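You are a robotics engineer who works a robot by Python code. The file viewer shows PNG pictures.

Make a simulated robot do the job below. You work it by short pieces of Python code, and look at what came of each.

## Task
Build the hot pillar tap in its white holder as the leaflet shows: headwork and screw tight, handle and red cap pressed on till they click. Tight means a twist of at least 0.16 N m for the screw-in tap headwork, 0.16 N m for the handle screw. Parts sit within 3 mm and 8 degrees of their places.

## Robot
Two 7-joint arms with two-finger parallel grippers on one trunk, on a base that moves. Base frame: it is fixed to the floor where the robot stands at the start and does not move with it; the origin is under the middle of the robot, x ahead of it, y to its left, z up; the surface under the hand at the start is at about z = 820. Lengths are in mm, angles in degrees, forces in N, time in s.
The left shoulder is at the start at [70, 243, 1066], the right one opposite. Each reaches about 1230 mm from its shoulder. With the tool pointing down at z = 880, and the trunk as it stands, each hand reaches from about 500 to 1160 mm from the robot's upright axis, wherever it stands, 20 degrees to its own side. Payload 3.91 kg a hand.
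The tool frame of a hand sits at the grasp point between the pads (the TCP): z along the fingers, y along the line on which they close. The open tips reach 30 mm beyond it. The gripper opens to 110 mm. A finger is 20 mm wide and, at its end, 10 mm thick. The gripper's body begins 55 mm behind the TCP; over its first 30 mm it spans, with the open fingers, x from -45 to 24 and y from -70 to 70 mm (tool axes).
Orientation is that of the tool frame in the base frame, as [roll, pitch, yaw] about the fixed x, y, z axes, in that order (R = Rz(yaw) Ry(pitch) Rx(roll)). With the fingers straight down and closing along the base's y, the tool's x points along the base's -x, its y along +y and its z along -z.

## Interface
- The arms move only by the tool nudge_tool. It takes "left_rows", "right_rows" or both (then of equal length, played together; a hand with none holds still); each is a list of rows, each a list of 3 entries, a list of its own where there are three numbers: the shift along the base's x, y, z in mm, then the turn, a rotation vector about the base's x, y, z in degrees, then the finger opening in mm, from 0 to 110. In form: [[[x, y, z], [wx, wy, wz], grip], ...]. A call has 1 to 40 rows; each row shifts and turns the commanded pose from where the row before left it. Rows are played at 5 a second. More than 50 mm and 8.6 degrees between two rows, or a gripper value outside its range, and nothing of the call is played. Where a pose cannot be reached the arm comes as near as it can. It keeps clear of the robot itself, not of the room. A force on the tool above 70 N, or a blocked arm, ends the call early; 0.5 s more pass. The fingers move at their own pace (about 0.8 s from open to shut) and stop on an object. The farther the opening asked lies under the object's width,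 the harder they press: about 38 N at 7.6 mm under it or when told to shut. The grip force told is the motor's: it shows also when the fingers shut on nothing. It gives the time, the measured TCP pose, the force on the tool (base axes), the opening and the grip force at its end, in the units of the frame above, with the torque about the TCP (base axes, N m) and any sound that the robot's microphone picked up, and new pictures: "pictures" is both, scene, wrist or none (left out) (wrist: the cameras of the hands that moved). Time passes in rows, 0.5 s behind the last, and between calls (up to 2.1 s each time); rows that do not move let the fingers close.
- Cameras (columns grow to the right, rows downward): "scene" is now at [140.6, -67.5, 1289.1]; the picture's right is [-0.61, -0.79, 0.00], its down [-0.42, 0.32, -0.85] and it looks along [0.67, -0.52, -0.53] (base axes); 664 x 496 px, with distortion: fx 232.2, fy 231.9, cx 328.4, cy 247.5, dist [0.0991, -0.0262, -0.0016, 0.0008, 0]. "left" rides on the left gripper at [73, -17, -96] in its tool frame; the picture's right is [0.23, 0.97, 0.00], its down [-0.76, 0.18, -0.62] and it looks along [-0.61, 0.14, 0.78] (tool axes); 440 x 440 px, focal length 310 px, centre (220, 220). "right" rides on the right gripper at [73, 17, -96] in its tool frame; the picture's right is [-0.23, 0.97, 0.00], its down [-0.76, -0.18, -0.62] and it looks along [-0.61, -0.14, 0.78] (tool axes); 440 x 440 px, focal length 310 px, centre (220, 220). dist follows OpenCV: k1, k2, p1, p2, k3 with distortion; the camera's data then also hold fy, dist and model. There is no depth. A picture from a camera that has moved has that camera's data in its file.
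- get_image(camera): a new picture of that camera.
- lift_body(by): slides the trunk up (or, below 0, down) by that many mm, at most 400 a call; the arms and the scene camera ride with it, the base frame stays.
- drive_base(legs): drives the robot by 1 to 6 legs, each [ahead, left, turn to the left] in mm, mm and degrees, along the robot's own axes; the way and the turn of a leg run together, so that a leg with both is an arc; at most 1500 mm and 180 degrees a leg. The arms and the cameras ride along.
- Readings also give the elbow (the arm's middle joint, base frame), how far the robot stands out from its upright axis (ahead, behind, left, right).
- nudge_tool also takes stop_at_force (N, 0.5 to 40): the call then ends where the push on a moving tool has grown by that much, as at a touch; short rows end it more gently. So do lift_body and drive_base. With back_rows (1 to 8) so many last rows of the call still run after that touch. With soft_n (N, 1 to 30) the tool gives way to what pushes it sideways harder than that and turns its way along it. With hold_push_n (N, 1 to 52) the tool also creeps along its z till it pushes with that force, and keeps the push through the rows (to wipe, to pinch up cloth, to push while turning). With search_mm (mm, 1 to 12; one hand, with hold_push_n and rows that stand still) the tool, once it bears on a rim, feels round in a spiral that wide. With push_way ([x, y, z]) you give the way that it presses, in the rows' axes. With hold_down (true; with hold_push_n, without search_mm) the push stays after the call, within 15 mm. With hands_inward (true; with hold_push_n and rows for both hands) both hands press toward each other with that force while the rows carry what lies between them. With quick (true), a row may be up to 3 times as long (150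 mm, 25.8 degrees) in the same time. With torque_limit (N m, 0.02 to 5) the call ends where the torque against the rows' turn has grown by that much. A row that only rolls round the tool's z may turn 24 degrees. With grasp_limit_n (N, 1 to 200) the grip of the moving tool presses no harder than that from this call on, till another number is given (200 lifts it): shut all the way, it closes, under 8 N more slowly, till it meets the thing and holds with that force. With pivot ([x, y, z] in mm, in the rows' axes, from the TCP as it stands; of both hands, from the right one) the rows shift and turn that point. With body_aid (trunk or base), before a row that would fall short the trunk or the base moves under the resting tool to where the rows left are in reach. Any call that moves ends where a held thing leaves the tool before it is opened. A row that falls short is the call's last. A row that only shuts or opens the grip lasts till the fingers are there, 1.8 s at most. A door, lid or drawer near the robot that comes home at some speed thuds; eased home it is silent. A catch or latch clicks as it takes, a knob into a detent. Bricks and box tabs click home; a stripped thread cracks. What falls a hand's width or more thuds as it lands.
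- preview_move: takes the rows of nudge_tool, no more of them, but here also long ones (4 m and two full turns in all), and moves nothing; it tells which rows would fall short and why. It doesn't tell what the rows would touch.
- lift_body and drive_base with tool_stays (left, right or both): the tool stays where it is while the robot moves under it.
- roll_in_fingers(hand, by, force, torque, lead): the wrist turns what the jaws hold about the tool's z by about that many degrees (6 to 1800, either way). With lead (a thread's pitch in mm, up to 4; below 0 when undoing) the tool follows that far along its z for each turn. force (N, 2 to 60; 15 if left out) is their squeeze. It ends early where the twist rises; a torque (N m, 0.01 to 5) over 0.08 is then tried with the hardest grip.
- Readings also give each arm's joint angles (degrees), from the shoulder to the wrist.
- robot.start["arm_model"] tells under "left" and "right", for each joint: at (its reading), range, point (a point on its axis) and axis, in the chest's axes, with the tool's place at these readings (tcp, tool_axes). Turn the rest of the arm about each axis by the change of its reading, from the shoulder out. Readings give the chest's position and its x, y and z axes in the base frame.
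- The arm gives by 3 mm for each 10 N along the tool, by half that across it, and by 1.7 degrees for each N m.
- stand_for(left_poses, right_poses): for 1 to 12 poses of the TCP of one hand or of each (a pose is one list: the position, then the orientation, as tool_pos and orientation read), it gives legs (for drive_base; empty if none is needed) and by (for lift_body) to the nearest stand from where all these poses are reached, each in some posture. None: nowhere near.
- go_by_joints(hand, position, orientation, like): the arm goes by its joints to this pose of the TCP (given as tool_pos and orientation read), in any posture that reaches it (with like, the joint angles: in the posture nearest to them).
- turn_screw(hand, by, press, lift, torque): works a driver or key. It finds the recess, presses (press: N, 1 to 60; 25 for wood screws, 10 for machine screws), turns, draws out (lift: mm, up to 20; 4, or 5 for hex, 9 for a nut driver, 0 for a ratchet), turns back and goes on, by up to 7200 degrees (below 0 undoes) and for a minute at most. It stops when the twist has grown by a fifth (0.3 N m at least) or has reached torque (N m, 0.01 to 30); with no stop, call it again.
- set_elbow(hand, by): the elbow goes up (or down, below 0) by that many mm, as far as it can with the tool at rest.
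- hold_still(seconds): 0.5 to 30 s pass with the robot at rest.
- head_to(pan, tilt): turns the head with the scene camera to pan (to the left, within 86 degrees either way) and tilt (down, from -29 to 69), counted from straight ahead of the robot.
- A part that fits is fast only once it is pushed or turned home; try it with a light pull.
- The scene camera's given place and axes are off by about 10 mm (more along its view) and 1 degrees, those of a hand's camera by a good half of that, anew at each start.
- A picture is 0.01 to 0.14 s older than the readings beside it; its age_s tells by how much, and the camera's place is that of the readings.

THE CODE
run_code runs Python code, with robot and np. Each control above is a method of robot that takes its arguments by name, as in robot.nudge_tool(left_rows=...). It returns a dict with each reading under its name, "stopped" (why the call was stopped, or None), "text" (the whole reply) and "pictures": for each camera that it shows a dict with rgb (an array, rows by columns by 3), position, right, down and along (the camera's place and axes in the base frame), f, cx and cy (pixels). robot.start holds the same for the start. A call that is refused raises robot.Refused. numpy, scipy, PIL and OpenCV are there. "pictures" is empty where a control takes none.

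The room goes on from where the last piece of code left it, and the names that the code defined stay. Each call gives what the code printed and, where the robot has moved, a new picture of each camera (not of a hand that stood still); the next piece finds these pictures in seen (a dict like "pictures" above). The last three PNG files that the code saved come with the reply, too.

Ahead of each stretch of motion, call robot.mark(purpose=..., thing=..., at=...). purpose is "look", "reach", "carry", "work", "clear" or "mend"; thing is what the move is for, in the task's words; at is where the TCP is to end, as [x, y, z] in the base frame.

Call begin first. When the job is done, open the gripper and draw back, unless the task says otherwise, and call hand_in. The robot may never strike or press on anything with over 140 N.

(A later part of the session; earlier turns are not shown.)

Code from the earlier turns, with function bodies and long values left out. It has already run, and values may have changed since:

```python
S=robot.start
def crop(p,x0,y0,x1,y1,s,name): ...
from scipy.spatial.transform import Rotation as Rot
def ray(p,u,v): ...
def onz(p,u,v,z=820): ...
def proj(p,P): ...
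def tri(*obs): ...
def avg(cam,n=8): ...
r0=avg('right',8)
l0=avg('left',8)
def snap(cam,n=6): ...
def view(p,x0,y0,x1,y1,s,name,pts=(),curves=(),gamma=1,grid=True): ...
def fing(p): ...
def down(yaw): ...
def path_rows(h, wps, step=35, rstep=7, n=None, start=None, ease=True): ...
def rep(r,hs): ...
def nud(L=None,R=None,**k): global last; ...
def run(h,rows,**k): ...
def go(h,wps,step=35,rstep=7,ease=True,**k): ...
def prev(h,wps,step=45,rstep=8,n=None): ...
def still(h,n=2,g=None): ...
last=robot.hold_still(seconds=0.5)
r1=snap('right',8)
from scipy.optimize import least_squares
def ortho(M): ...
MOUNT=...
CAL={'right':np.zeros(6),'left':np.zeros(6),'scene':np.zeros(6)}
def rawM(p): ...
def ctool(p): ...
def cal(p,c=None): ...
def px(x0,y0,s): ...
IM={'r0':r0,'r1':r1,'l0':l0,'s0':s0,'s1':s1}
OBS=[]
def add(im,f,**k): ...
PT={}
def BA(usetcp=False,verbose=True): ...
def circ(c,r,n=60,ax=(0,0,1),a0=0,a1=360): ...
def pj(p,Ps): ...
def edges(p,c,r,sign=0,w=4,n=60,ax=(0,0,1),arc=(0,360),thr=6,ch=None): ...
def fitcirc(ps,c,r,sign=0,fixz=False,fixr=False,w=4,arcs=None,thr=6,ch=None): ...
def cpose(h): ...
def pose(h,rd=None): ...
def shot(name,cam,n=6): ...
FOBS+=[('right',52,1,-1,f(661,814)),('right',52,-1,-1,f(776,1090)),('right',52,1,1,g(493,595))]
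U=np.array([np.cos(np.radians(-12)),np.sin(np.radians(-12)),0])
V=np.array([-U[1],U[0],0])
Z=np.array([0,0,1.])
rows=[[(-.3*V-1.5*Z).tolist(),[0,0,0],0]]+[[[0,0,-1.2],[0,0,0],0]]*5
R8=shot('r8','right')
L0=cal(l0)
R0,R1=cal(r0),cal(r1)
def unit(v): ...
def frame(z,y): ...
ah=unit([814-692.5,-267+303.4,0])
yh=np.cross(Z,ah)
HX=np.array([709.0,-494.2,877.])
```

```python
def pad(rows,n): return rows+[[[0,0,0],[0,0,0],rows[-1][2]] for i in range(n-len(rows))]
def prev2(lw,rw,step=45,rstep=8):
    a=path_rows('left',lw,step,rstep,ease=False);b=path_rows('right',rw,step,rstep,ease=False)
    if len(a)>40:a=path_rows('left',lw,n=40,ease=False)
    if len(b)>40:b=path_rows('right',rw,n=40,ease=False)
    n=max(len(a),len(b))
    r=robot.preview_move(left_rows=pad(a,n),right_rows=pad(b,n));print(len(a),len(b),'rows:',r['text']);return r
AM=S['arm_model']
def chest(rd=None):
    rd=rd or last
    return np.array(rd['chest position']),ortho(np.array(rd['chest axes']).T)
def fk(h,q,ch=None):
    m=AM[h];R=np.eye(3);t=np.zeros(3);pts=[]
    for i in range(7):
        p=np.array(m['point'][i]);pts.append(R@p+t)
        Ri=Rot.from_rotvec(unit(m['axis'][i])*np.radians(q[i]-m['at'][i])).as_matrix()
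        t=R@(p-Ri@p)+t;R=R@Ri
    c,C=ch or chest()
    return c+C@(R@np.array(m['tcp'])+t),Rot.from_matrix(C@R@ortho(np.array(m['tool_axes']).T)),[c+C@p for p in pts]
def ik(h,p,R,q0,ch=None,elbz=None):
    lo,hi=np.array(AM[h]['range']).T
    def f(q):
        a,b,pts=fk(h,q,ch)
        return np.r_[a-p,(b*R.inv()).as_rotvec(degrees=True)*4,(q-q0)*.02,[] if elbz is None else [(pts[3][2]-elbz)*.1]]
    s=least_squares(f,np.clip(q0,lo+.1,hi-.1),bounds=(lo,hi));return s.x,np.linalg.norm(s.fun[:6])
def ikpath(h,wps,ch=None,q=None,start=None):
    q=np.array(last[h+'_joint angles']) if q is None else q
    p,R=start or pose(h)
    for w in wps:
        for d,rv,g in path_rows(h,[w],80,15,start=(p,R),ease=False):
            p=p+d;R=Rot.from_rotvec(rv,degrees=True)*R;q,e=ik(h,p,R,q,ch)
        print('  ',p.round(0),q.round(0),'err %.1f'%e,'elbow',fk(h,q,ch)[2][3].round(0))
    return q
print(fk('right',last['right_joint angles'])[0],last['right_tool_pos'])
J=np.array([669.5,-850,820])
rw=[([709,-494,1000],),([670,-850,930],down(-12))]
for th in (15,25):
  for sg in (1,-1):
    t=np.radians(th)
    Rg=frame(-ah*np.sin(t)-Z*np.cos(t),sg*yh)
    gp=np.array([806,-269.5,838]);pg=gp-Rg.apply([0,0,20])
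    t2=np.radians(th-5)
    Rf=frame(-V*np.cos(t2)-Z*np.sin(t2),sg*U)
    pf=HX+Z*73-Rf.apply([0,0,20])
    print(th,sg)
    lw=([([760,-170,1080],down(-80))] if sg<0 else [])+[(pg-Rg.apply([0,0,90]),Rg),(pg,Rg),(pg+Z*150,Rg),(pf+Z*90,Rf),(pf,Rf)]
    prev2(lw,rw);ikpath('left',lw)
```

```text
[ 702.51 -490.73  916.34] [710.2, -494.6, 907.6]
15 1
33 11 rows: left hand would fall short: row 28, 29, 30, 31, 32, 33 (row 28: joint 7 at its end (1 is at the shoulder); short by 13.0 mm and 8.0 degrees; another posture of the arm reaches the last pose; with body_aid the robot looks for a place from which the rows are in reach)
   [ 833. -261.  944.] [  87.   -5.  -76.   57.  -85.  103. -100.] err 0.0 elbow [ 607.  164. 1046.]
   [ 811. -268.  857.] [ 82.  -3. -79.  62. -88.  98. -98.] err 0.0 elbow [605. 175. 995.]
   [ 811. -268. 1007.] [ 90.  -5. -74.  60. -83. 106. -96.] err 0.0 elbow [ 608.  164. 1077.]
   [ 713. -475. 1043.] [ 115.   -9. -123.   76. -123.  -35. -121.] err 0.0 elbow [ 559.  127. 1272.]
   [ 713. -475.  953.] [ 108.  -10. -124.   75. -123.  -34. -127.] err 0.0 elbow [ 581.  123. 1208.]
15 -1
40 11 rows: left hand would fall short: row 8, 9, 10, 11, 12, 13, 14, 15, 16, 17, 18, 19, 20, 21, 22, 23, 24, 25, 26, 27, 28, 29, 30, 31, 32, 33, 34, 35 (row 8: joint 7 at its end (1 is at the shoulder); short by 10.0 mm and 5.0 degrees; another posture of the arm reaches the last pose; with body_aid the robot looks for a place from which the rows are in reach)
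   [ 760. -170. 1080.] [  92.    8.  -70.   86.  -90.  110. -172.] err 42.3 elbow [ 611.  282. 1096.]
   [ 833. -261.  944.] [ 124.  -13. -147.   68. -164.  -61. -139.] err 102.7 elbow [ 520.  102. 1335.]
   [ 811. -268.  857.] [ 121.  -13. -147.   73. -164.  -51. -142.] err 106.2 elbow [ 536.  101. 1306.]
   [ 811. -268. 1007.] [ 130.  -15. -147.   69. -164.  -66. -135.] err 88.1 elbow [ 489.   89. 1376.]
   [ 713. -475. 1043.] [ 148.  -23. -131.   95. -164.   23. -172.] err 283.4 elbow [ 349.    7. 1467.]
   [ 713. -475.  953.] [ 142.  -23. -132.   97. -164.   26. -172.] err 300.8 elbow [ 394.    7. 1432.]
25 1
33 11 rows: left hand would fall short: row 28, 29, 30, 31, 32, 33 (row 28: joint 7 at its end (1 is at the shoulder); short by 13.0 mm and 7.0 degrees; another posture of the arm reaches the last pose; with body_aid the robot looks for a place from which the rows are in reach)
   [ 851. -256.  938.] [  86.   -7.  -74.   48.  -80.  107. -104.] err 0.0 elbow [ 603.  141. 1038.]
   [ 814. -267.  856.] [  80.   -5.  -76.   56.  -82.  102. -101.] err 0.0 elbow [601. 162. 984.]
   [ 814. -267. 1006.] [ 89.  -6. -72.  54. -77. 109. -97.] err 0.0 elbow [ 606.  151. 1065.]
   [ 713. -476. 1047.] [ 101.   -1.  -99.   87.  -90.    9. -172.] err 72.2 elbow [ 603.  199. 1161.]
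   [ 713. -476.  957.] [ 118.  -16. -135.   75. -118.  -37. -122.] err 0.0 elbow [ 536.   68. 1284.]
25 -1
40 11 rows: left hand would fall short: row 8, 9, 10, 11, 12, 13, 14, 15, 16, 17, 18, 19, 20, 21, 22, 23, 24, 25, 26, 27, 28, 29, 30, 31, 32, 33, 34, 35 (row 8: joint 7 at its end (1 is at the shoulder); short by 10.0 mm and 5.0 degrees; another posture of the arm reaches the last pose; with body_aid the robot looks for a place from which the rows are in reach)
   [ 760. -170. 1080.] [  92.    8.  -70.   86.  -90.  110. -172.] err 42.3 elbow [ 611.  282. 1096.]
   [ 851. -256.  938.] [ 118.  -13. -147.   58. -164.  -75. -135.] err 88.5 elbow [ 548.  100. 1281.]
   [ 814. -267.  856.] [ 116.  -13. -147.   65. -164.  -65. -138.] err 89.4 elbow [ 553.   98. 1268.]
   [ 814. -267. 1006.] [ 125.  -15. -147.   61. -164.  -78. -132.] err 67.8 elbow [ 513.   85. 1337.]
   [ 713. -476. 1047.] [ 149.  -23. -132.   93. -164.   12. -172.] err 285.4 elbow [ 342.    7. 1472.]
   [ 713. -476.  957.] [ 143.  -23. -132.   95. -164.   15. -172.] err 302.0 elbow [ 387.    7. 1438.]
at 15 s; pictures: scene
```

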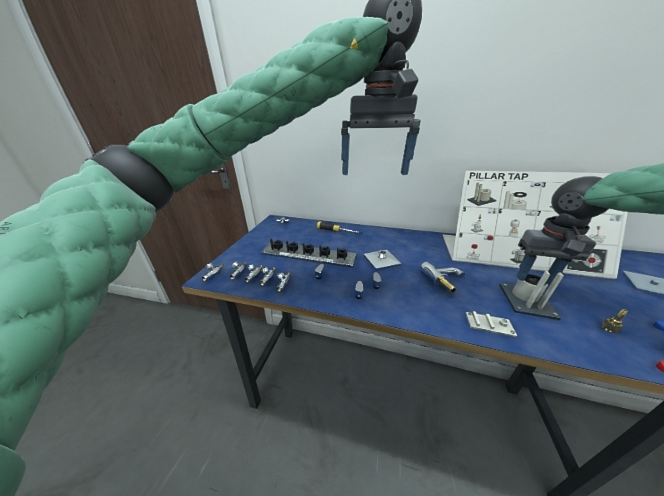

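```python
def chest_at(u,v,hd,dz=0):
    c,C=chest(S);Rz=Rot.from_euler('z',hd,degrees=True).as_matrix()
    return u*U+v*V+Rz@(c-[-3.2,0,0])+Z*dz,Rz@C,Rz
for (u,v,hd) in ((0,0,0),(0,-250,-12),(50,-400,-12),(0,-500,-12)):
  c,C,Rz=chest_at(u,v,hd)
  p,R=pose('left');st=(u*U+v*V+Rz@p,Rot.from_matrix(Rz)*R)
  for th in (25,):
   for sg in (1,-1):
    t=np.radians(th)
    Rg=frame(-ah*np.sin(t)-Z*np.cos(t),sg*yh)
    gp=np.array([806,-269.5,838]);pg=gp-Rg.apply([0,0,20])
    t2=np.radians(th-5)
    Rf=frame(-V*np.cos(t2)-Z*np.sin(t2),sg*U)
    pf=HX+Z*73-Rf.apply([0,0,20])
    print(u,v,hd,th,sg)
    lw=([([760,-270,1080],down(100))] if sg<0 else [])+[(pg-Rg.apply([0,0,90]),Rg),(pg,Rg),(pg+Z*150,Rg),(pf+Z*90,Rf),(pf,Rf)]
    ikpath('left',lw,ch=(c,C),start=st)
```

```text
0 0 0 25 1
   [ 851. -256.  938.] [  86.   -7.  -74.   49.  -80.  107. -104.] err 0.0 elbow [ 606.  143. 1037.]
   [ 814. -267.  856.] [  80.   -5.  -76.   56.  -82.  102. -100.] err 0.0 elbow [603. 163. 983.]
   [ 814. -267. 1006.] [ 89.  -6. -72.  55. -77. 109. -97.] err 0.0 elbow [ 608.  153. 1064.]
   [ 713. -476. 1047.] [ 101.   -1.  -99.   87.  -90.    9. -172.] err 71.6 elbow [ 605.  199. 1161.]
   [ 713. -476.  957.] [ 118.  -16. -134.   75. -118.  -37. -122.] err 0.0 elbow [ 538.   68. 1284.]
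0 0 0 25 -1
   [ 760. -270. 1080.] [ 98.  -2. -78.  73. -85. 103.  -4.] err 0.0 elbow [ 606.  191. 1152.]
   [ 851. -256.  938.] [ 89.  -6. -82.  49. -72. 103.  75.] err 0.0 elbow [ 607.  149. 1063.]
   [ 814. -267.  856.] [ 84.  -4. -84.  56. -74.  98.  79.] err 0.0 elbow [ 608.  169. 1014.]
   [ 814. -267. 1006.] [ 92.  -5. -79.  55. -69. 105.  82.] err 0.0 elbow [ 609.  161. 1094.]
   [ 713. -476. 1047.] [ 72.  -9. -60.  75. -83.  53. -34.] err 0.0 elbow [583. 130. 920.]
   [ 713. -476.  957.] [ 66.  -8. -63.  75. -84.  50. -39.] err 0.0 elbow [567. 138. 867.]
0 -250 -12 25 1
   [ 851. -256.  938.] [  82.   31.  -70.   72.  -77.  111. -105.] err 0.0 elbow [ 589.  122. 1009.]
   [ 814. -267.  856.] [  76.   33.  -71.   79.  -79.  105. -103.] err 0.0 elbow [577. 140. 964.]
   [ 814. -267. 1006.] [ 85.  32. -68.  78. -73. 113. -99.] err 0.0 elbow [ 590.  129. 1034.]
   [ 713. -476. 1047.] [ 126.   24. -137.   98. -140.  -36. -114.] err 0.0 elbow [ 524.   81. 1344.]
   [ 713. -476.  957.] [ 119.   25. -136.   98. -140.  -33. -121.] err 0.0 elbow [ 556.   80. 1283.]
0 -250 -12 25 -1
   [ 760. -270. 1080.] [ 95.  36. -75.  95. -84. 108.  -8.] err 0.0 elbow [ 575.  168. 1114.]
   [ 851. -256.  938.] [ 88.  32. -81.  72. -70. 105.  73.] err 0.0 elbow [ 590.  132. 1052.]
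   [ 814. -267.  856.] [ 83.  34. -82.  79. -72.  99.  75.] err 0.0 elbow [ 581.  149. 1012.]
   [ 814. -267. 1006.] [ 91.  33. -79.  78. -67. 108.  79.] err 0.0 elbow [ 587.  141. 1081.]
   [ 713. -476. 1047.] [ 66.  28. -51.  98. -73.  57. -34.] err 0.0 elbow [566. 107. 888.]
   [ 713. -476.  957.] [ 60.  29. -53.  98. -74.  55. -39.] err 0.0 elbow [543. 117. 840.]
50 -400 -12 25 1
   [ 851. -256.  938.] [  80.   45.  -68.   80.  -76.  113. -111.] err 0.0 elbow [ 556.   86. 1007.]
   [ 814. -267.  856.] [  74.   47.  -70.   87.  -78.  107. -109.] err 0.0 elbow [538. 106. 970.]
   [ 814. -267. 1006.] [  84.   46.  -69.   86.  -70.  115. -104.] err 0.0 elbow [ 553.   97. 1038.]
   [ 713. -476. 1047.] [ 129.   42. -138.  108. -158.  -38. -105.] err 0.0 elbow [ 496.   82. 1309.]
   [ 713. -476.  957.] [ 121.   42. -136.  108. -158.  -36. -112.] err 0.0 elbow [ 524.   80. 1254.]
50 -400 -12 25 -1
   [ 760. -270. 1080.] [ 94.  52. -72. 103. -83. 109. -15.] err 0.0 elbow [ 525.  138. 1100.]
   [ 851. -256.  938.] [ 87.  46. -81.  80. -70. 108.  67.] err 0.0 elbow [ 554.   96. 1053.]
   [ 814. -267.  856.] [ 82.  49. -82.  87. -72. 101.  69.] err 0.0 elbow [ 541.  114. 1018.]
   [ 814. -267. 1006.] [ 91.  48. -79.  86. -66. 110.  73.] err 0.0 elbow [ 548.  107. 1078.]
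   [ 713. -476. 1047.] [ 62.  44. -47. 108. -62.  59. -39.] err 0.0 elbow [526.  92. 898.]
   [ 713. -476.  957.] [ 55.  45. -49. 108. -63.  56. -46.] err 0.0 elbow [502. 101. 856.]
0 -500 -12 25 1
   [ 851. -256.  938.] [  84.   45.  -74.   66.  -78.  115. -125.] err 0.0 elbow [ 490.   -2. 1034.]
   [ 814. -267.  856.] [  78.   48.  -74.   74.  -78.  109. -122.] err 0.0 elbow [470.  24. 996.]
   [ 814. -267. 1006.] [  91.   48.  -80.   73.  -70.  115. -119.] err 0.0 elbow [ 477.   21. 1082.]
   [ 713. -476. 1047.] [ 128.   46. -140.   99. -164.  -50. -103.] err 0.0 elbow [ 416.   28. 1286.]
   [ 713. -476.  957.] [ 120.   46. -139.   99. -164.  -47. -109.] err 0.0 elbow [ 440.   25. 1240.]
0 -500 -12 25 -1
   [ 760. -270. 1080.] [ 93.  55. -72.  93. -87. 110. -29.] err 0.0 elbow [ 440.   72. 1094.]
   [ 851. -256.  938.] [ 86.  45. -78.  66. -76. 113.  55.] err 0.0 elbow [ 489.    0. 1047.]
   [ 814. -267.  856.] [ 81.  49. -79.  74. -76. 107.  57.] err 0.0 elbow [ 470.   27. 1011.]
   [ 814. -267. 1006.] [ 91.  48. -80.  73. -70. 115.  61.] err 0.0 elbow [ 477.   21. 1082.]
   [ 713. -476. 1047.] [ 62.  48. -45.  99. -54.  66. -50.] err 0.0 elbow [440.  37. 912.]
   [ 713. -476.  957.] [ 56.  49. -46.  99. -55.  64. -56.] err 0.0 elbow [419.  43. 874.]
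at 15 s; pictures: none, as the robot has not moved
```

```python
MOUNT['right']=(np.array([73.4,17.15,-95.8]),MOUNT['right'][1]);MOUNT['left']=(np.array([73.4,-17.15,-95.8]),MOUNT['left'][1])
def fuse(p,tcp,ori=None):
    t,R=ctool(p);tp=.65*np.array(tcp)+.35*t
    if ori is not None: R=Rot.concatenate([R,Rot.from_euler('xyz',ori,degrees=True)]).mean()
    p['tp'],p['tR']=tp,R;m,M=MOUNT[p['cam']]
    p['position']=tp+R.apply(m);p['right'],p['down'],p['along']=(R.as_matrix()@M).T
    return p
for k,t in dict(r0=[497,-548.1,1165.9],l0=[687.4,-60.5,1190.4],r1=[593,-385.1,1002.8],r2=[612.1,-341.8,881.3],r3=[610.5,-340.6,864.9],r4=[609.8,-339.6,864.7],r5=[609.6,-339.2,864.4],r6=[708.9,-494.4,925.9],r7=[709.7,-494.1,911.1],r8=[710.2,-494.6,907.6]).items(): fuse(IM[k],t)
def snap(cam,n=6):
    p=avg(cam,n);p['cam']=cam
    if cam!='scene':
        fuse(p,last[cam+'_tool_pos'],last[cam+'_orientation']);p['open']=last[cam+'_opening']
    return p
def pose(h,rd=None):
    p=snap(h,1);return p['tp'],p['tR']
add('s1',px(420,120,6),A=(577,1293),B=(298,1240),C=(532,1195),D=(273,1153),h1=(837,1183),h2=(563,1143),b1=(805,1161),b2=(585,1124),b3=(505,990),pr=(838,925),pl=(757,912),ht=(1222,1142),lbl=(190,840),lbr=(1173,948),ltl=(268,306),ltr=(1278,325))
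add('s0',px(240,140,5),A=(445,702),B=(300,751),C=(414,656),D=(274,699),b2=(429,599),b1=(525,572),b3=(379,531),pr=(486,430),pl=(452,439),ht=(659,481),lbl=(183,503),lbr=(638,391),ltl=(74,94),ltr=(568,44),jt=(808,398))
add('r0',None,lbl=(350.7,240.5),lbr=(136.3,248.7),jt=(69.2,211.7))
add('r6',px(70,40,4),pr=(319,330),pl=(642,247))
def blob(p,u,v,r=9,thr=None):
    x0,y0=int(u)-r,int(v)-r;im=p['rgb'][y0:y0+2*r+1,x0:x0+2*r+1].mean(2)
    t=thr or (np.percentile(im,10)*.25+np.percentile(im,97)*.75)
    Y,X=np.nonzero(im>t);return (X.mean()+x0,Y.mean()+y0)
add('r6',None,b1=blob(IM['r6'],132,34,12));add('r8',None,b1=blob(IM['r8'],123,38,13))
import inspect
src=open('/dev/null')
def BA(verbose=True):
    names=sorted({n for i,n,u in OBS if sum(m==n for _,m,_ in OBS)>1})
    cams=['right','left','scene'];ims=sorted({i for i,n,u in OBS})
    x0=np.r_[np.concatenate([CAL[c] for c in cams]),[9.5,0,30],np.zeros(6*len(ims)),np.concatenate([PT[n] if n in PT else tri(*[(cal(IM[i]),*u) for i,m,u in OBS if m==n])[0] for n in names])]
    def res(x):
        C={c:x[6*k:6*k+6] for k,c in enumerate(cams)};w,d,e=x[18:21]
        E=x[21:21+6*len(ims)].reshape(-1,6)
        P=dict(zip(names,x[21+6*len(ims):].reshape(-1,3)))
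        Q={i:cal(IM[i],C[IM[i]['cam']]+E[k]) for k,i in enumerate(ims)}
        o=[(proj(Q[i],P[n])-u)/.4 for i,n,u in OBS if n in P]
        for c,op,sx,sy,u in FOBS:
            t,M=MOUNT[c];q=cal(dict(cam=c,position=t,right=M[:,0],down=M[:,1],along=M[:,2],f=310,cx=220,cy=220),C[c])
            o.append((proj(q,[sx*w,sy*(op/2-d),e])-u)/.6)
        o+=[C['right']/[4,4,6,.5,.5,.5],C['left']/[4,4,6,.5,.5,.5],C['scene']/[7,7,12,1,1,1],[(w-9.5)/1,(d-0)/.7,(e-30)/.3],(E/[.45,.45,.45,.06,.06,.06]).ravel()]
        return np.concatenate(o)
    s=least_squares(res,x0,loss='soft_l1',f_scale=2)
    for k,c in enumerate(cams):CAL[c]=s.x[6*k:6*k+6]
    PT.update(dict(zip(names,s.x[21+6*len(ims):].reshape(-1,3))))
    cov=np.sqrt(np.diag(np.linalg.inv(s.jac.T@s.jac)))
    print('cost',s.cost,'n',len(s.fun),len(s.x),CAL,'fing',s.x[18:21],'sd',cov[:18])
    if verbose:
        for k,i in enumerate(ims):print(i,s.x[21+6*k:27+6*k])
        for k,n in enumerate(names):print(n,PT[n],cov[21+6*len(ims)+3*k:][:3],[(i,(proj(cal(IM[i]),PT[n])-u).round(1).tolist()) for i,m,u in OBS if m==n])
BA()
th=25;t=np.radians(th);t2=np.radians(th-5)
Rg=frame(-ah*np.sin(t)-Z*np.cos(t),-yh);gp=np.array([806,-269.5,838]);pg=gp-Rg.apply([0,0,20])
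Rf=frame(-V*np.cos(t2)-Z*np.sin(t2),-U);pf=HX+Z*73-Rf.apply([0,0,20])
lw=[([770,-170,1080],down(100)),(pg-Rg.apply([0,0,90]),Rg),(pg,Rg),(pg+Z*150,Rg),(pf+Z*90,Rf),(pf,Rf)]
_=prev2(lw,rw)
```

```text
cost 26.642687109338127 n 227 120 {'right': array([-1.06,  1.35, -5.67, -0.29,  0.06,  0.23]), 'left': array([ 0.35,  2.21, -6.83, -0.06,  0.04, -0.18]), 'scene': array([-4.11, -0.99, 16.4 , -0.66, -0.13,  0.16])} fing [ 9.41 -0.64 30.03] sd [0.34 0.44 1.11 0.13 0.11 0.1  1.37 1.26 1.03 0.46 0.44 0.17 2.11 2.95 1.87 0.23 0.16 0.13]
r0 [ 0.03  0.09  0.04 -0.01 -0.01  0.01]
r1 [ 0.48  0.08  0.   -0.    0.02 -0.  ]
r2 [-0.24 -0.39 -0.06  0.02 -0.01 -0.  ]
r6 [-0.66  0.15 -0.11 -0.01 -0.03 -0.02]
r8 [ 0.32  0.01  0.1  -0.    0.02  0.01]
s0 [-0.06  0.06  0.09 -0.02 -0.03  0.  ]
s1 [ 0.04 -0.06 -0.07  0.02  0.03 -0.  ]
A [ 573.08 -395.3   823.46] [0.66 0.51 1.37] [('r1', [0.5, 0.1]), ('r0', [0.2, 1.0]), ('r2', [-0.6, -1.0]), ('s1', [0.2, 0.1]), ('s0', [-0.0, 0.2])]
B [ 592.09 -306.52  822.7 ] [0.76 0.46 1.63] [('r1', [0.9, 0.2]), ('r0', [-0.2, 0.1]), ('r2', [-0.6, -1.1]), ('s1', [0.1, -0.2]), ('s0', [0.0, -0.1])]
C [ 619.78 -404.9   824.72] [0.73 0.52 1.38] [('r1', [0.6, 0.2]), ('r0', [0.0, -0.1]), ('r2', [-0.6, -0.6]), ('s1', [-0.5, 0.1]), ('s0', [-0.5, 0.1])]
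D [ 638.22 -316.68  824.22] [0.89 0.53 1.69] [('r1', [0.7, 0.1]), ('r0', [-0.2, -0.1]), ('s1', [-0.1, -0.5]), ('s0', [-0.0, -0.0])]
b1 [ 641.69 -517.23  830.76] [0.65 0.49 1.24] [('r0', [0.0, -0.0]), ('r1', [0.7, -0.0]), ('r2', [-0.4, -0.6]), ('s1', [0.3, -0.2]), ('s0', [-0.1, -0.3]), ('r6', [-1.6, 0.3]), ('r8', [0.9, 0.2])]
b2 [ 657.   -447.21  829.4 ] [0.91 0.6  1.62] [('r0', [-0.1, 0.4]), ('r1', [0.9, -0.0]), ('s1', [0.6, 0.2]), ('s0', [0.1, -0.1])]
b3 [ 748.27 -467.02  828.25] [2.34 1.45 2.81] [('r1', [0.4, 0.0]), ('s1', [0.3, -0.2]), ('s0', [-0.7, 0.2])]
bolt [ 581.11 -389.6   827.88] [0.67 0.5  1.39] [('r1', [0.5, 0.1]), ('r0', [0.1, 0.2]), ('r2', [-0.5, -0.9])]
h1 [ 631.75 -523.52  827.96] [0.74 0.72 1.31] [('r0', [0.3, 0.0]), ('r1', [0.5, 0.4]), ('r2', [-0.3, -0.6]), ('s1', [0.6, 0.3])]
h2 [ 650.87 -436.81  825.  ] [0.91 0.59 1.68] [('r0', [-0.2, 0.3]), ('r1', [0.8, -0.0]), ('s1', [0.6, -0.1])]
ht [ 611.31 -608.72  880.63] [0.8  0.85 1.39] [('r1', [0.5, 0.1]), ('r0', [-0.2, -0.1]), ('s1', [-0.2, -0.6]), ('s0', [-0.2, 0.6])]
jt [ 672.85 -852.35  847.91] [2.93 3.73 4.57] [('s0', [-0.5, 0.0]), ('r0', [-0.1, -0.0])]
lbl [ 877.48 -377.04  824.16] [1.96 0.88 2.13] [('s1', [0.4, 0.0]), ('s0', [-0.5, 0.0]), ('r0', [-0.1, 0.1])]
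lbr [ 800.   -788.87  825.94] [2.49 2.21 2.91] [('s1', [0.3, 0.1]), ('s0', [0.0, -0.0]), ('r0', [0.1, 0.2])]
ltl [1053.2  -417.07 1079.66] [23.52 10.46  5.91] [('s1', [0.2, -0.3]), ('s0', [-0.1, 0.3])]
ltr [ 949.58 -819.55 1085.18] [23.63 24.26  6.74] [('s1', [0.4, -0.3]), ('s0', [-0.1, 0.4])]
pl [ 665.56 -472.53  936.3 ] [0.67 0.41 1.23] [('r0', [-0.2, 0.2]), ('r1', [0.9, 0.3]), ('s1', [0.5, 0.1]), ('s0', [-0.0, 0.3]), ('r6', [-2.4, 0.4])]
pr [ 660.88 -497.07  936.  ] [0.67 0.51 1.25] [('r0', [0.2, 0.4]), ('r1', [1.0, -0.1]), ('s1', [0.6, -0.3]), ('s0', [0.1, 0.5]), ('r6', [-2.5, 0.5])]
screw [ 603.91 -383.1   836.74] [0.84 0.5  1.91] [('r1', [0.7, 0.1]), ('r0', [-0.0, 0.2])]
40 11 rows: every row is in reach
at 15 s; pictures: scene
```

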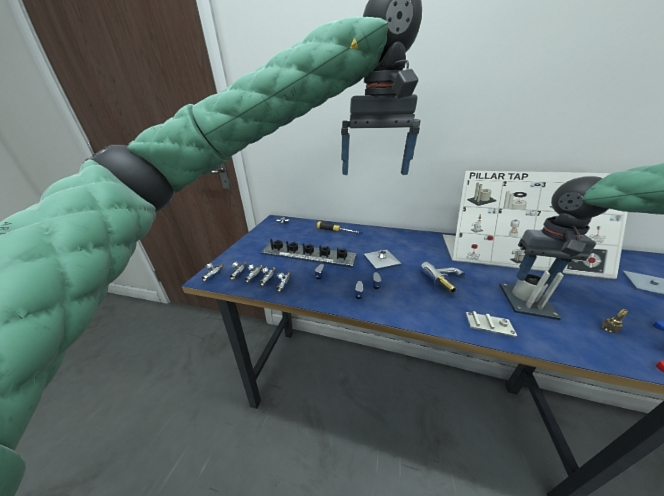

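```python
robot.mark(purpose='clear',thing='black base washer',at=[709,-495,935])
run('right',[[(-.4*U-.15*V-.2*Z).tolist(),[0,0,0],0],[[0,0,0],[0,0,0],56],[[0,0,8],[0,0,0],56],[[0,0,18],[0,0,0],56]])
R9=shot('r9','right')
view(R9,150,80,300,210,7,'a.png',gamma=.8)
c1=fitcirc([R9],[709.3,-494.3,877],27,-1,fixz=True)
c2=fitcirc([R9],[709.3,-494.3,878.3],23.2,1,fixz=True)
def go2(lw,rw,step=35,rstep=7,sync=False,**k):
    a=path_rows('left',lw,step,rstep);b=path_rows('right',rw,step,rstep);n=max(len(a),len(b))
    if sync: a=path_rows('left',lw,step,rstep,n=n);b=path_rows('right',rw,step,rstep,n=n)
    return nud(pad(a,n),pad(b,n),**k)
robot.mark(purpose='reach',thing='tap body (left hand) and jumper (right hand)',at=pg.round().tolist())
go2([([770,-170,1080],down(100),85),(pg-Rg.apply([0,0,85]),Rg,62)],[([703,-530,975],None,56),([690,-640,985],None,45),([675,-800,950],None,30),([671,-851,905],down(-12),22)],rstep=8.2)
L1=shot('l1','left');R10=shot('r10','right')
view(L1,60,40,400,300,4,'b.png',gamma=.8)
view(R10,150,80,300,210,7,'c.png',gamma=.8)
```

```text
right pos [708.2, -493.8, 934.5] ori [179.9, 0.0, 167.6] F [-0.1, 0.6, 0.2] T [0.02, -0.03, -0.03] open 56.4 gf 0.1 
   q [-32.2, 125.5, 19.4, 107.1, 114.8, -65.6, 40.2] elbow [273.9, -675.2, 1323.1]
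  t 16.8 stopped None ["right joints allow a turn about the tool's z of: [150.0, -210.0]"]
r9 tcp [ 707.56 -493.5   934.84] [179.88  -0.03 167.61]
circle [ 708.71 -494.07  877.  ] r 27.01 n [57] med 0.08
circle [ 707.83 -493.9   878.3 ] r 23.32 n [58] med 0.31
left pos [849.4, -255.6, 935.4] ori [-179.8, 25.3, 16.4] F [0.6, -0.5, -0.4] T [0.03, 0.01, -0.02] open 62.1 gf 0.0 
   q [101.7, -5.3, -107.4, 51.8, -45.9, 91.4, 69.4] elbow [595.4, 156.2, 1163.8]
right pos [672.0, -850.9, 902.7] ori [-179.8, 0.5, 167.8] F [0.0, -0.5, 0.3] T [0.06, 0.02, -0.05] open 23.3 gf 0.1 
   q [-25.9, 107.8, 10.5, 80.3, 108.4, -76.1, 6.1] elbow [176.9, -756.7, 1206.7]
  t 23.1 stopped None ["left joints allow a turn about the tool's z of: [240.0, -120.0]", "right joints allow a turn about the tool's z of: [190.0, -170.0]"]
l1 tcp [ 849.09 -256.02  935.53] [-179.75   25.17   16.43]
r10 tcp [ 671.83 -850.87  903.13] [-179.78    0.43  167.88]
at 23 s; pictures: scene, right, left, a.png, b.png, c.png
```

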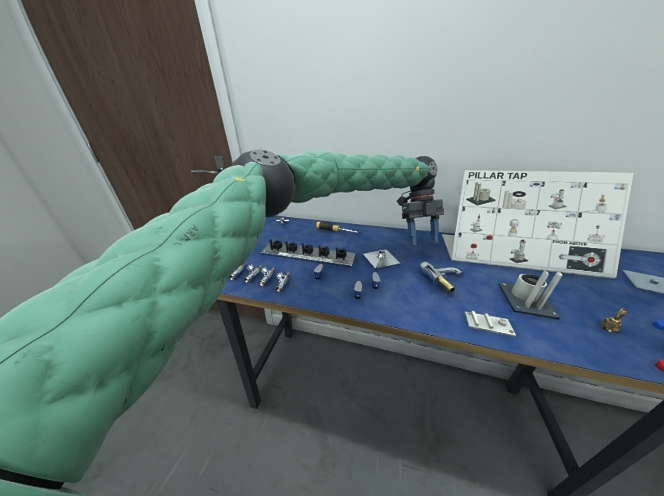

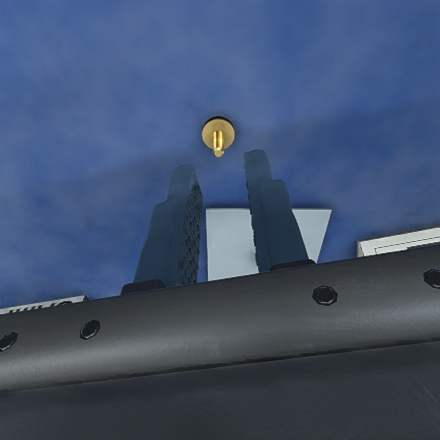

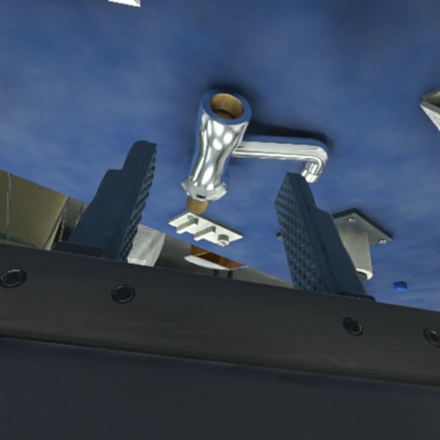

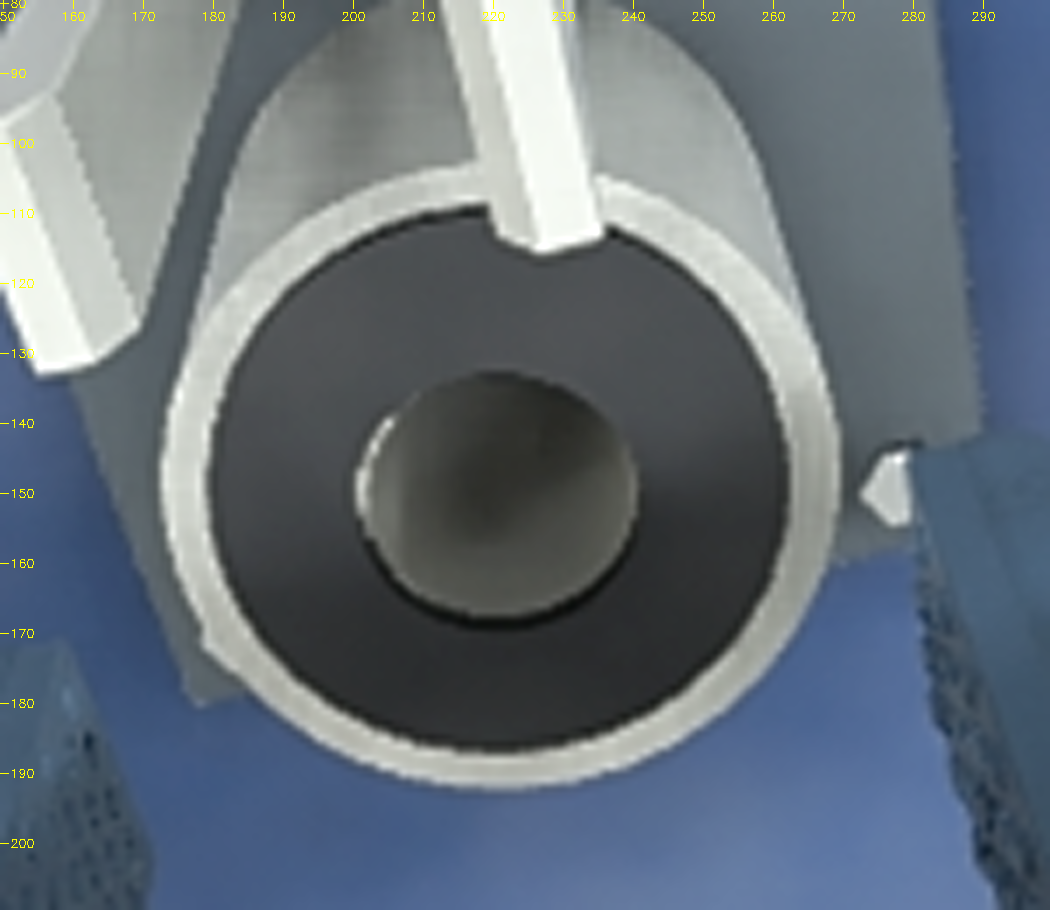

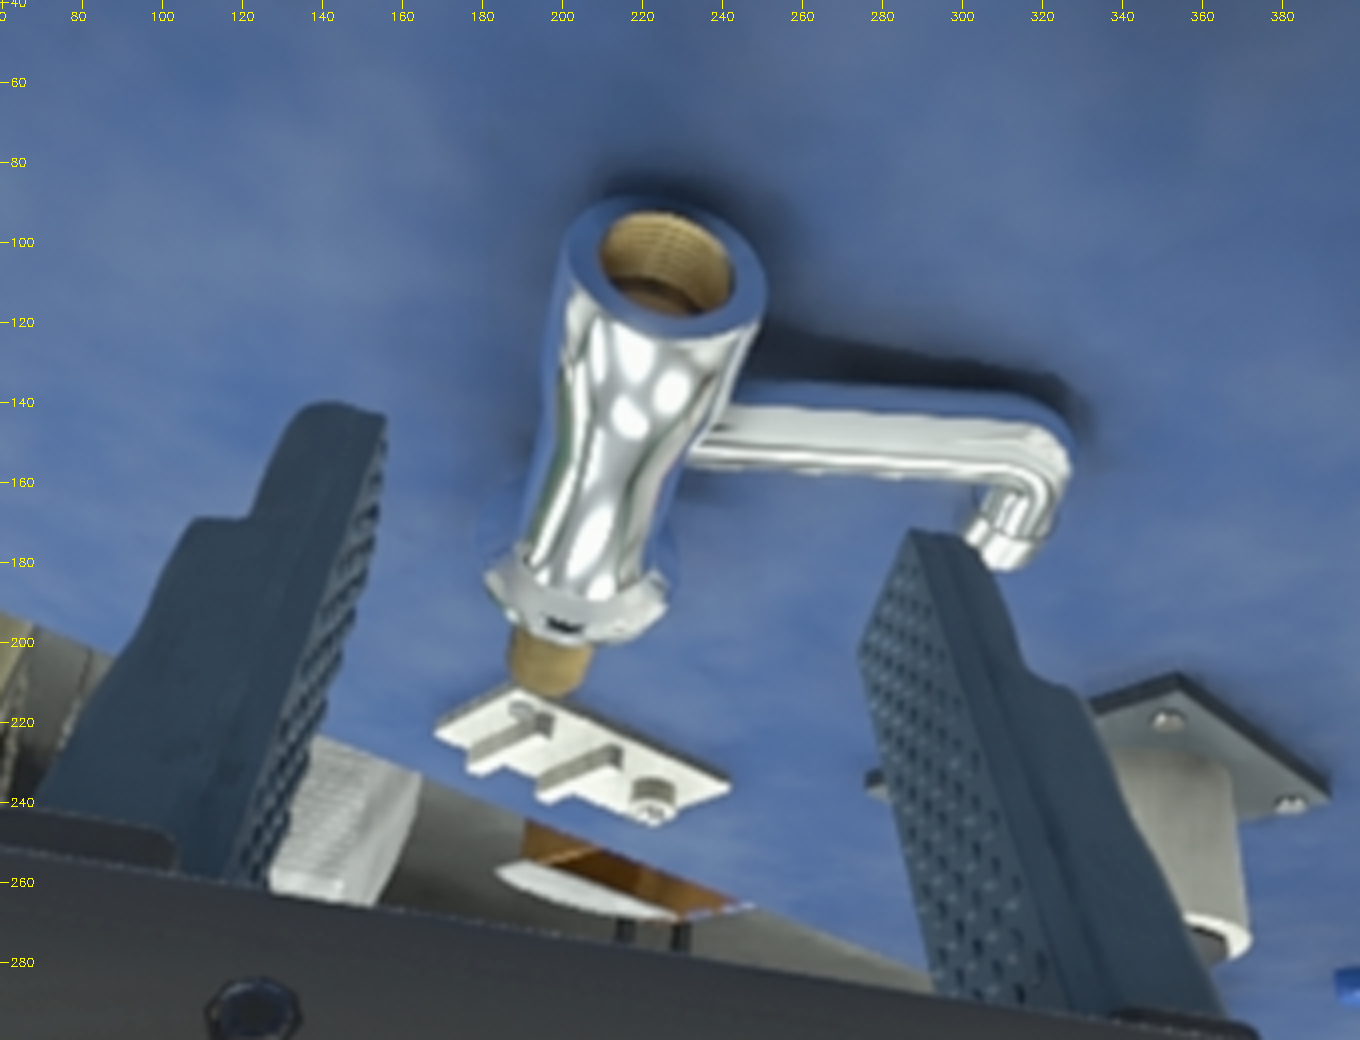

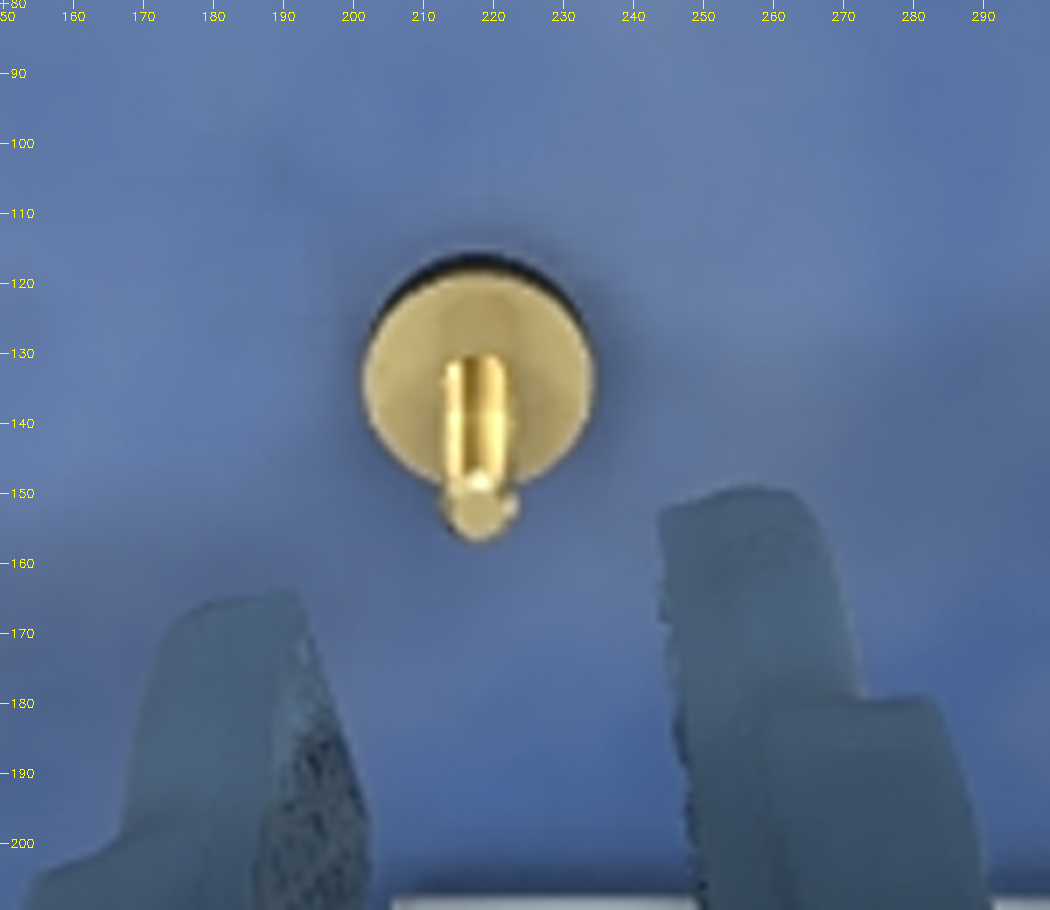

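```python
f=px(60,40,4)
add('l1',f,B=(435,734),C=(731,788),b3=(1167,720),b4=(1291,805),screw=(655,815))
FOBS+=[('left',62.1,1,-1,f(386,415)),('left',62.1,1,1,f(912,529)),('left',62.1,-1,1,f(857,654))]
g=px(150,80,7)
add('r10',g,jt=(479,511))
FOBS+=[('right',23.3,1,1,g(658,509)),('right',23.3,1,-1,g(297,589)),('right',23.3,-1,-1,g(372,808))]
BA(False)
for k in('jt','screw','b3','b4','B','C'):print(k,PT[k],[(i,(proj(cal(IM[i]),PT[k])-u).round(1).tolist()) for i,m,u in OBS if m==k])
L0,L1,R0,R1,R10=[cal(IM[k]) for k in('l0','l1','r0','r1','r10')]
def body_curves(p,F,a,s=None,Lb=78,Lt=48):
    cs=[pj(p,circ(F+a*h,r,40,a)) for h,r in((0,25),(Lb,16.5),(Lb,10.5),(-Lt,10.4))]
    return cs
print(tri((L1,*f(666,265)),(L0,60.3,107.5)),'top')
print(tri((L1,*f(578,555)),(L0,36,46.5)),'flange')
print(tri((L1,*f(551,660)),(L0,19,2),(R0,409.5,153.2)),'tail')
print(tri((L1,*f(1000,548)),(R1,302.5,236)),'spout tip')
print(tri((L1,*f(1030,447)),(R1,319,244)),'elbow')
view(L1,170,80,340,225,8,'a.png',gamma=.8)
view(R1,285,140,385,260,8,'b.png',gamma=.8)
jc,jr=fitcirc([R10],onz(R10,217.8,133.5,826),9.5,-1,fixz=True,ch=(1,.3,-1))
```

```text
cost 35.13538758352321 n 265 135 {'right': array([-1.28,  1.78, -6.27, -0.18,  0.1 ,  0.27]), 'left': array([-0.43,  1.8 , -7.35, -0.24,  0.3 , -0.09]), 'scene': array([-3.25, -2.85, 16.67, -0.78, -0.16,  0.24])} fing [ 9.47 -0.83 30.02] sd [0.31 0.39 0.71 0.12 0.1  0.09 0.57 0.64 0.7  0.23 0.18 0.14 1.96 2.61 1.81 0.2  0.15 0.12]
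jt [ 672.75 -853.41  846.27] [('s0', [-0.5, 0.1]), ('r0', [-0.3, -0.1]), ('r10', [0.2, 0.2])]
screw [ 603.73 -383.01  836.34] [('r1', [0.6, 0.1]), ('r0', [-0.5, 0.4]), ('l1', [-0.5, 0.1])]
b3 [ 746.38 -465.9   829.54] [('r1', [0.5, -0.4]), ('s1', [0.4, -0.3]), ('s0', [-0.8, 0.3]), ('l1', [0.4, 0.4])]
b4 [ 731.73 -536.    829.71] [('r0', [-0.1, 0.2]), ('l1', [0.1, 0.2])]
B [ 591.1  -306.56  824.86] [('r1', [0.8, 0.1]), ('r0', [-0.0, 0.3]), ('r2', [-0.9, -1.3]), ('s1', [0.4, -0.4]), ('s0', [0.1, -0.3]), ('l1', [-0.1, -0.3])]
C [ 619.09 -404.56  825.43] [('r1', [0.5, 0.1]), ('r0', [-0.0, -0.0]), ('r2', [-0.7, -1.0]), ('s1', [-0.5, 0.1]), ('s0', [-0.6, 0.2]), ('l1', [0.5, 0.4])]
(array([ 815.14, -267.73,  836.54]), [0.5, 0.5]) top
(array([ 738.35, -289.36,  842.7 ]), [0.7, 0.7]) flange
(array([ 693.56, -302.77,  844.07]), [1.6, 1.3, 0.4]) tail
(array([ 784.23, -368.42,  833.4 ]), [1.1, 1.1]) spout tip
(array([ 809.12, -353.73,  829.48]), [0.7, 0.7]) elbow
circle [ 670.99 -852.85  826.  ] r 9.90 n [60] med 0.07
at 23 s; pictures: a.png, b.png
```

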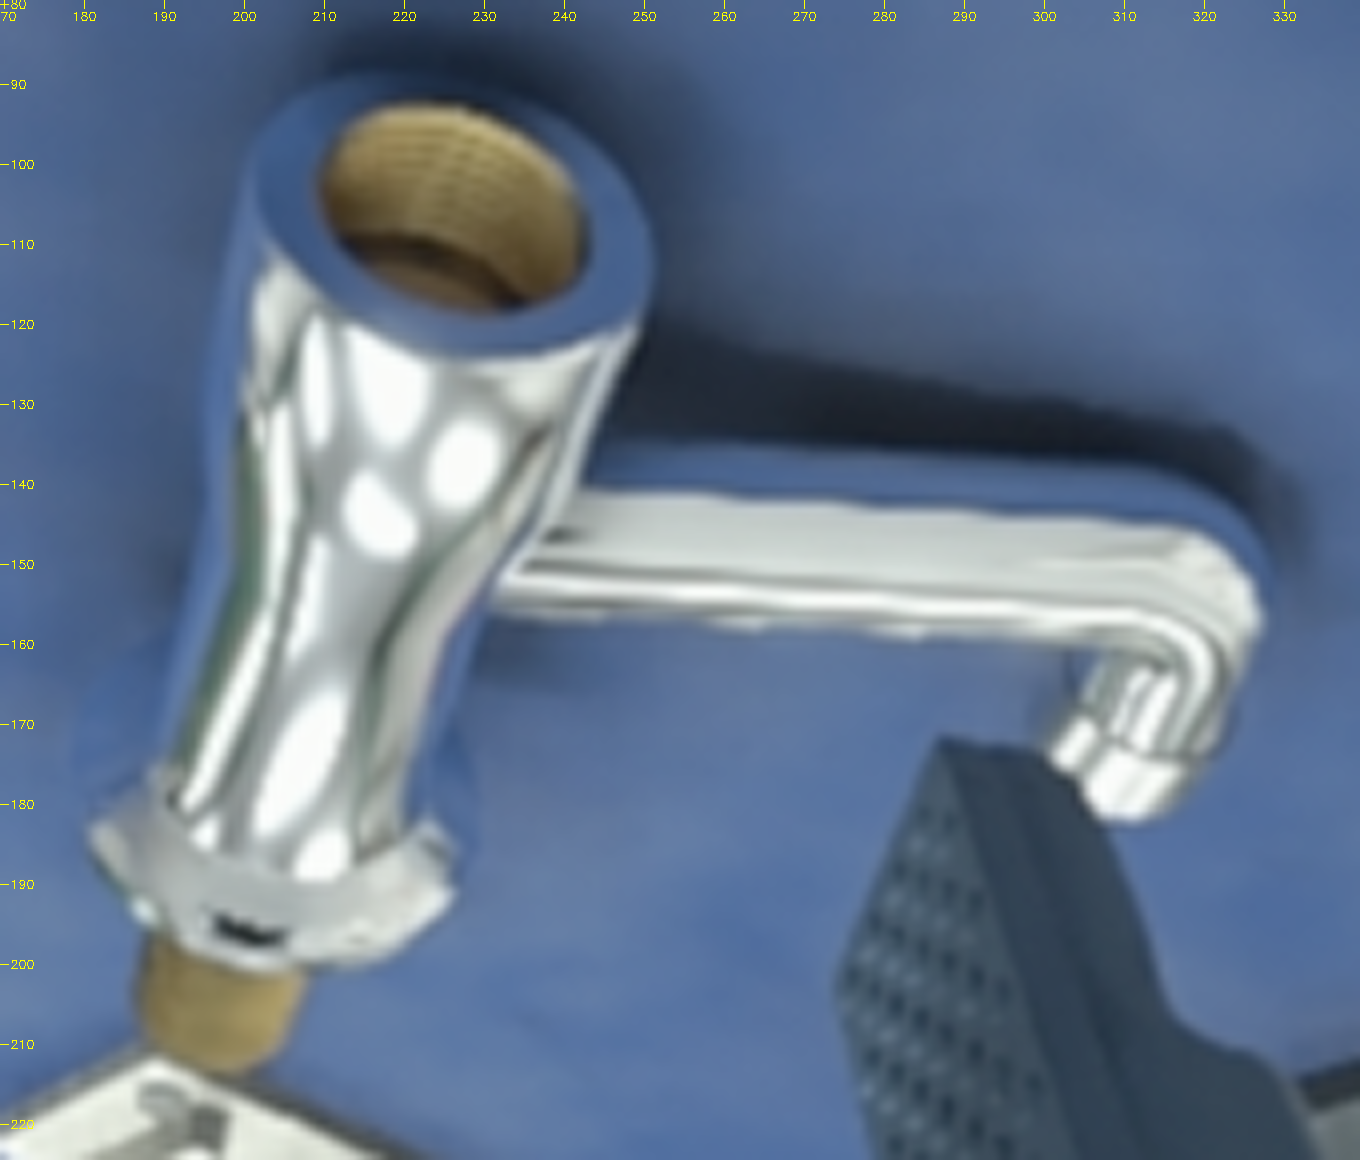

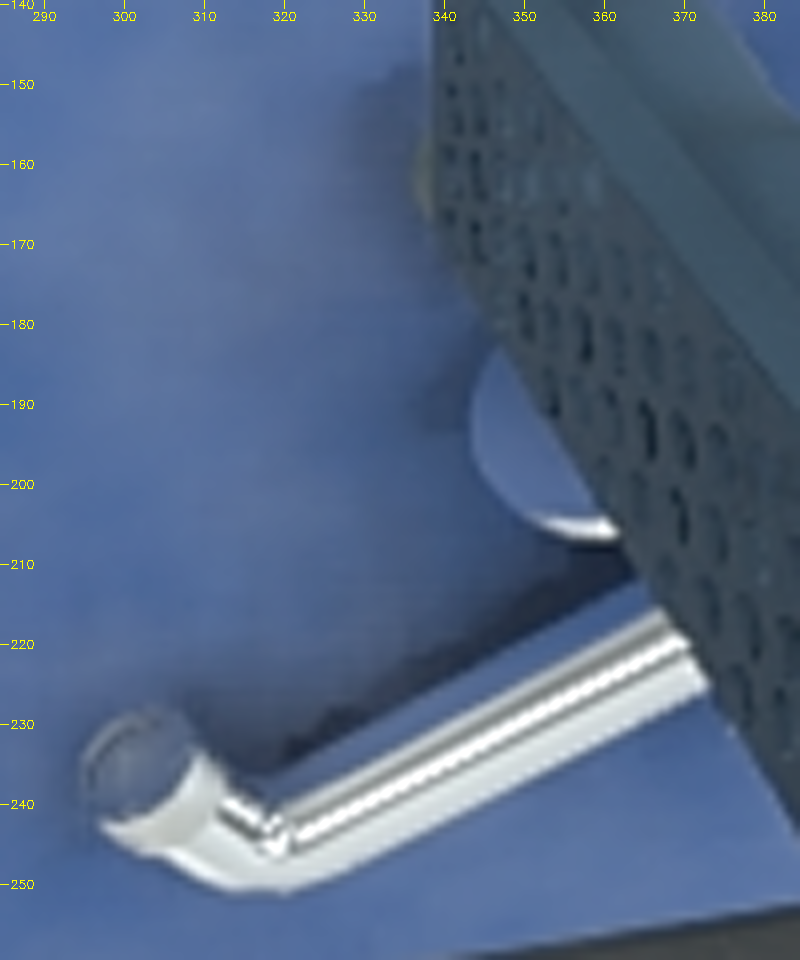

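```python
def fitcirc3(ps,c,r,ax,sign=0,w=3,ch=None,fixr=False,arcs=None,free=False,thr=6):
    c=np.array(c,float);ax=unit(ax);c0=c.copy();r0_=r
    for it in range(3):
        E=[edges(p,c,r,sign,w if it==0 else 2,ax=ax,ch=ch,thr=thr,arc=arcs[k] if arcs else (0,360)) for k,p in enumerate(ps)]
        R=[(np.array(p['position']),np.array([ray(p,*e)[1] for e in EE])) for p,EE in zip(ps,E) if len(EE)]
        def f(x):
            o=[];a=unit(ax+x[4:7]) if free else ax
            for O,D in R:
                t=((x[:3]-O)@a)/(D@a);Q=O+D*t[:,None]
                o.append((np.linalg.norm(Q-x[:3],axis=1)-x[3])/t*310)
            o.append([(x[:3]-c0)@ax*(.01 if fixr else 5),(x[3]-r0_)*(100 if fixr else .01)]);o.append(x[4:7]*.1)
            return np.concatenate(o)
        s=least_squares(f,np.r_[c,r,0,0,0],loss='cauchy',f_scale=.5);c=s.x[:3];r=s.x[3];ax=unit(ax+s.x[4:7])
    print('circle',c,'r %.2f'%r,'ax',ax.round(3).tolist(),[len(e) for e in E],'med %.2f'%np.median(abs(s.fun)));return c,r,ax
Tb=np.array([815.1,-267.7,836.9]);Fb=np.array([738.3,-289.3,844.3]);ab=unit(Tb-Fb)
fitcirc3([L1],Tb,10.8,ab,-1,ch=(1,.3,-1))
fitcirc3([L1],Tb,10.8,ab,-1,ch=(1,.3,-1),free=True)
def body_curves(p,T,a):
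    return [pj(p,circ(T-a*h,r,40,a)) for h,r in((0,17),(0,10.8),(80,24.5),(128,10.3))]
view(L1,170,80,340,225,8,'a.png',gamma=.8,curves=body_curves(L1,Tb,ab)+[pj(L1,circ(Tb-ab*18,10.8,40,ab))])
view(L0,0,0,90,120,9,'b.png',curves=body_curves(L0,Tb,ab))
view(R0,390,135,440,190,12,'c.png',curves=body_curves(R0,Tb,ab))
```

```text
circle [ 815.17 -268.23  836.11] r 11.93 ax [0.959, 0.27, -0.092] [60] med 0.42
circle [ 815.24 -268.19  836.43] r 11.30 ax [0.961, 0.276, -0.006] [60] med 0.16
at 23 s; pictures: a.png, b.png, c.png
```

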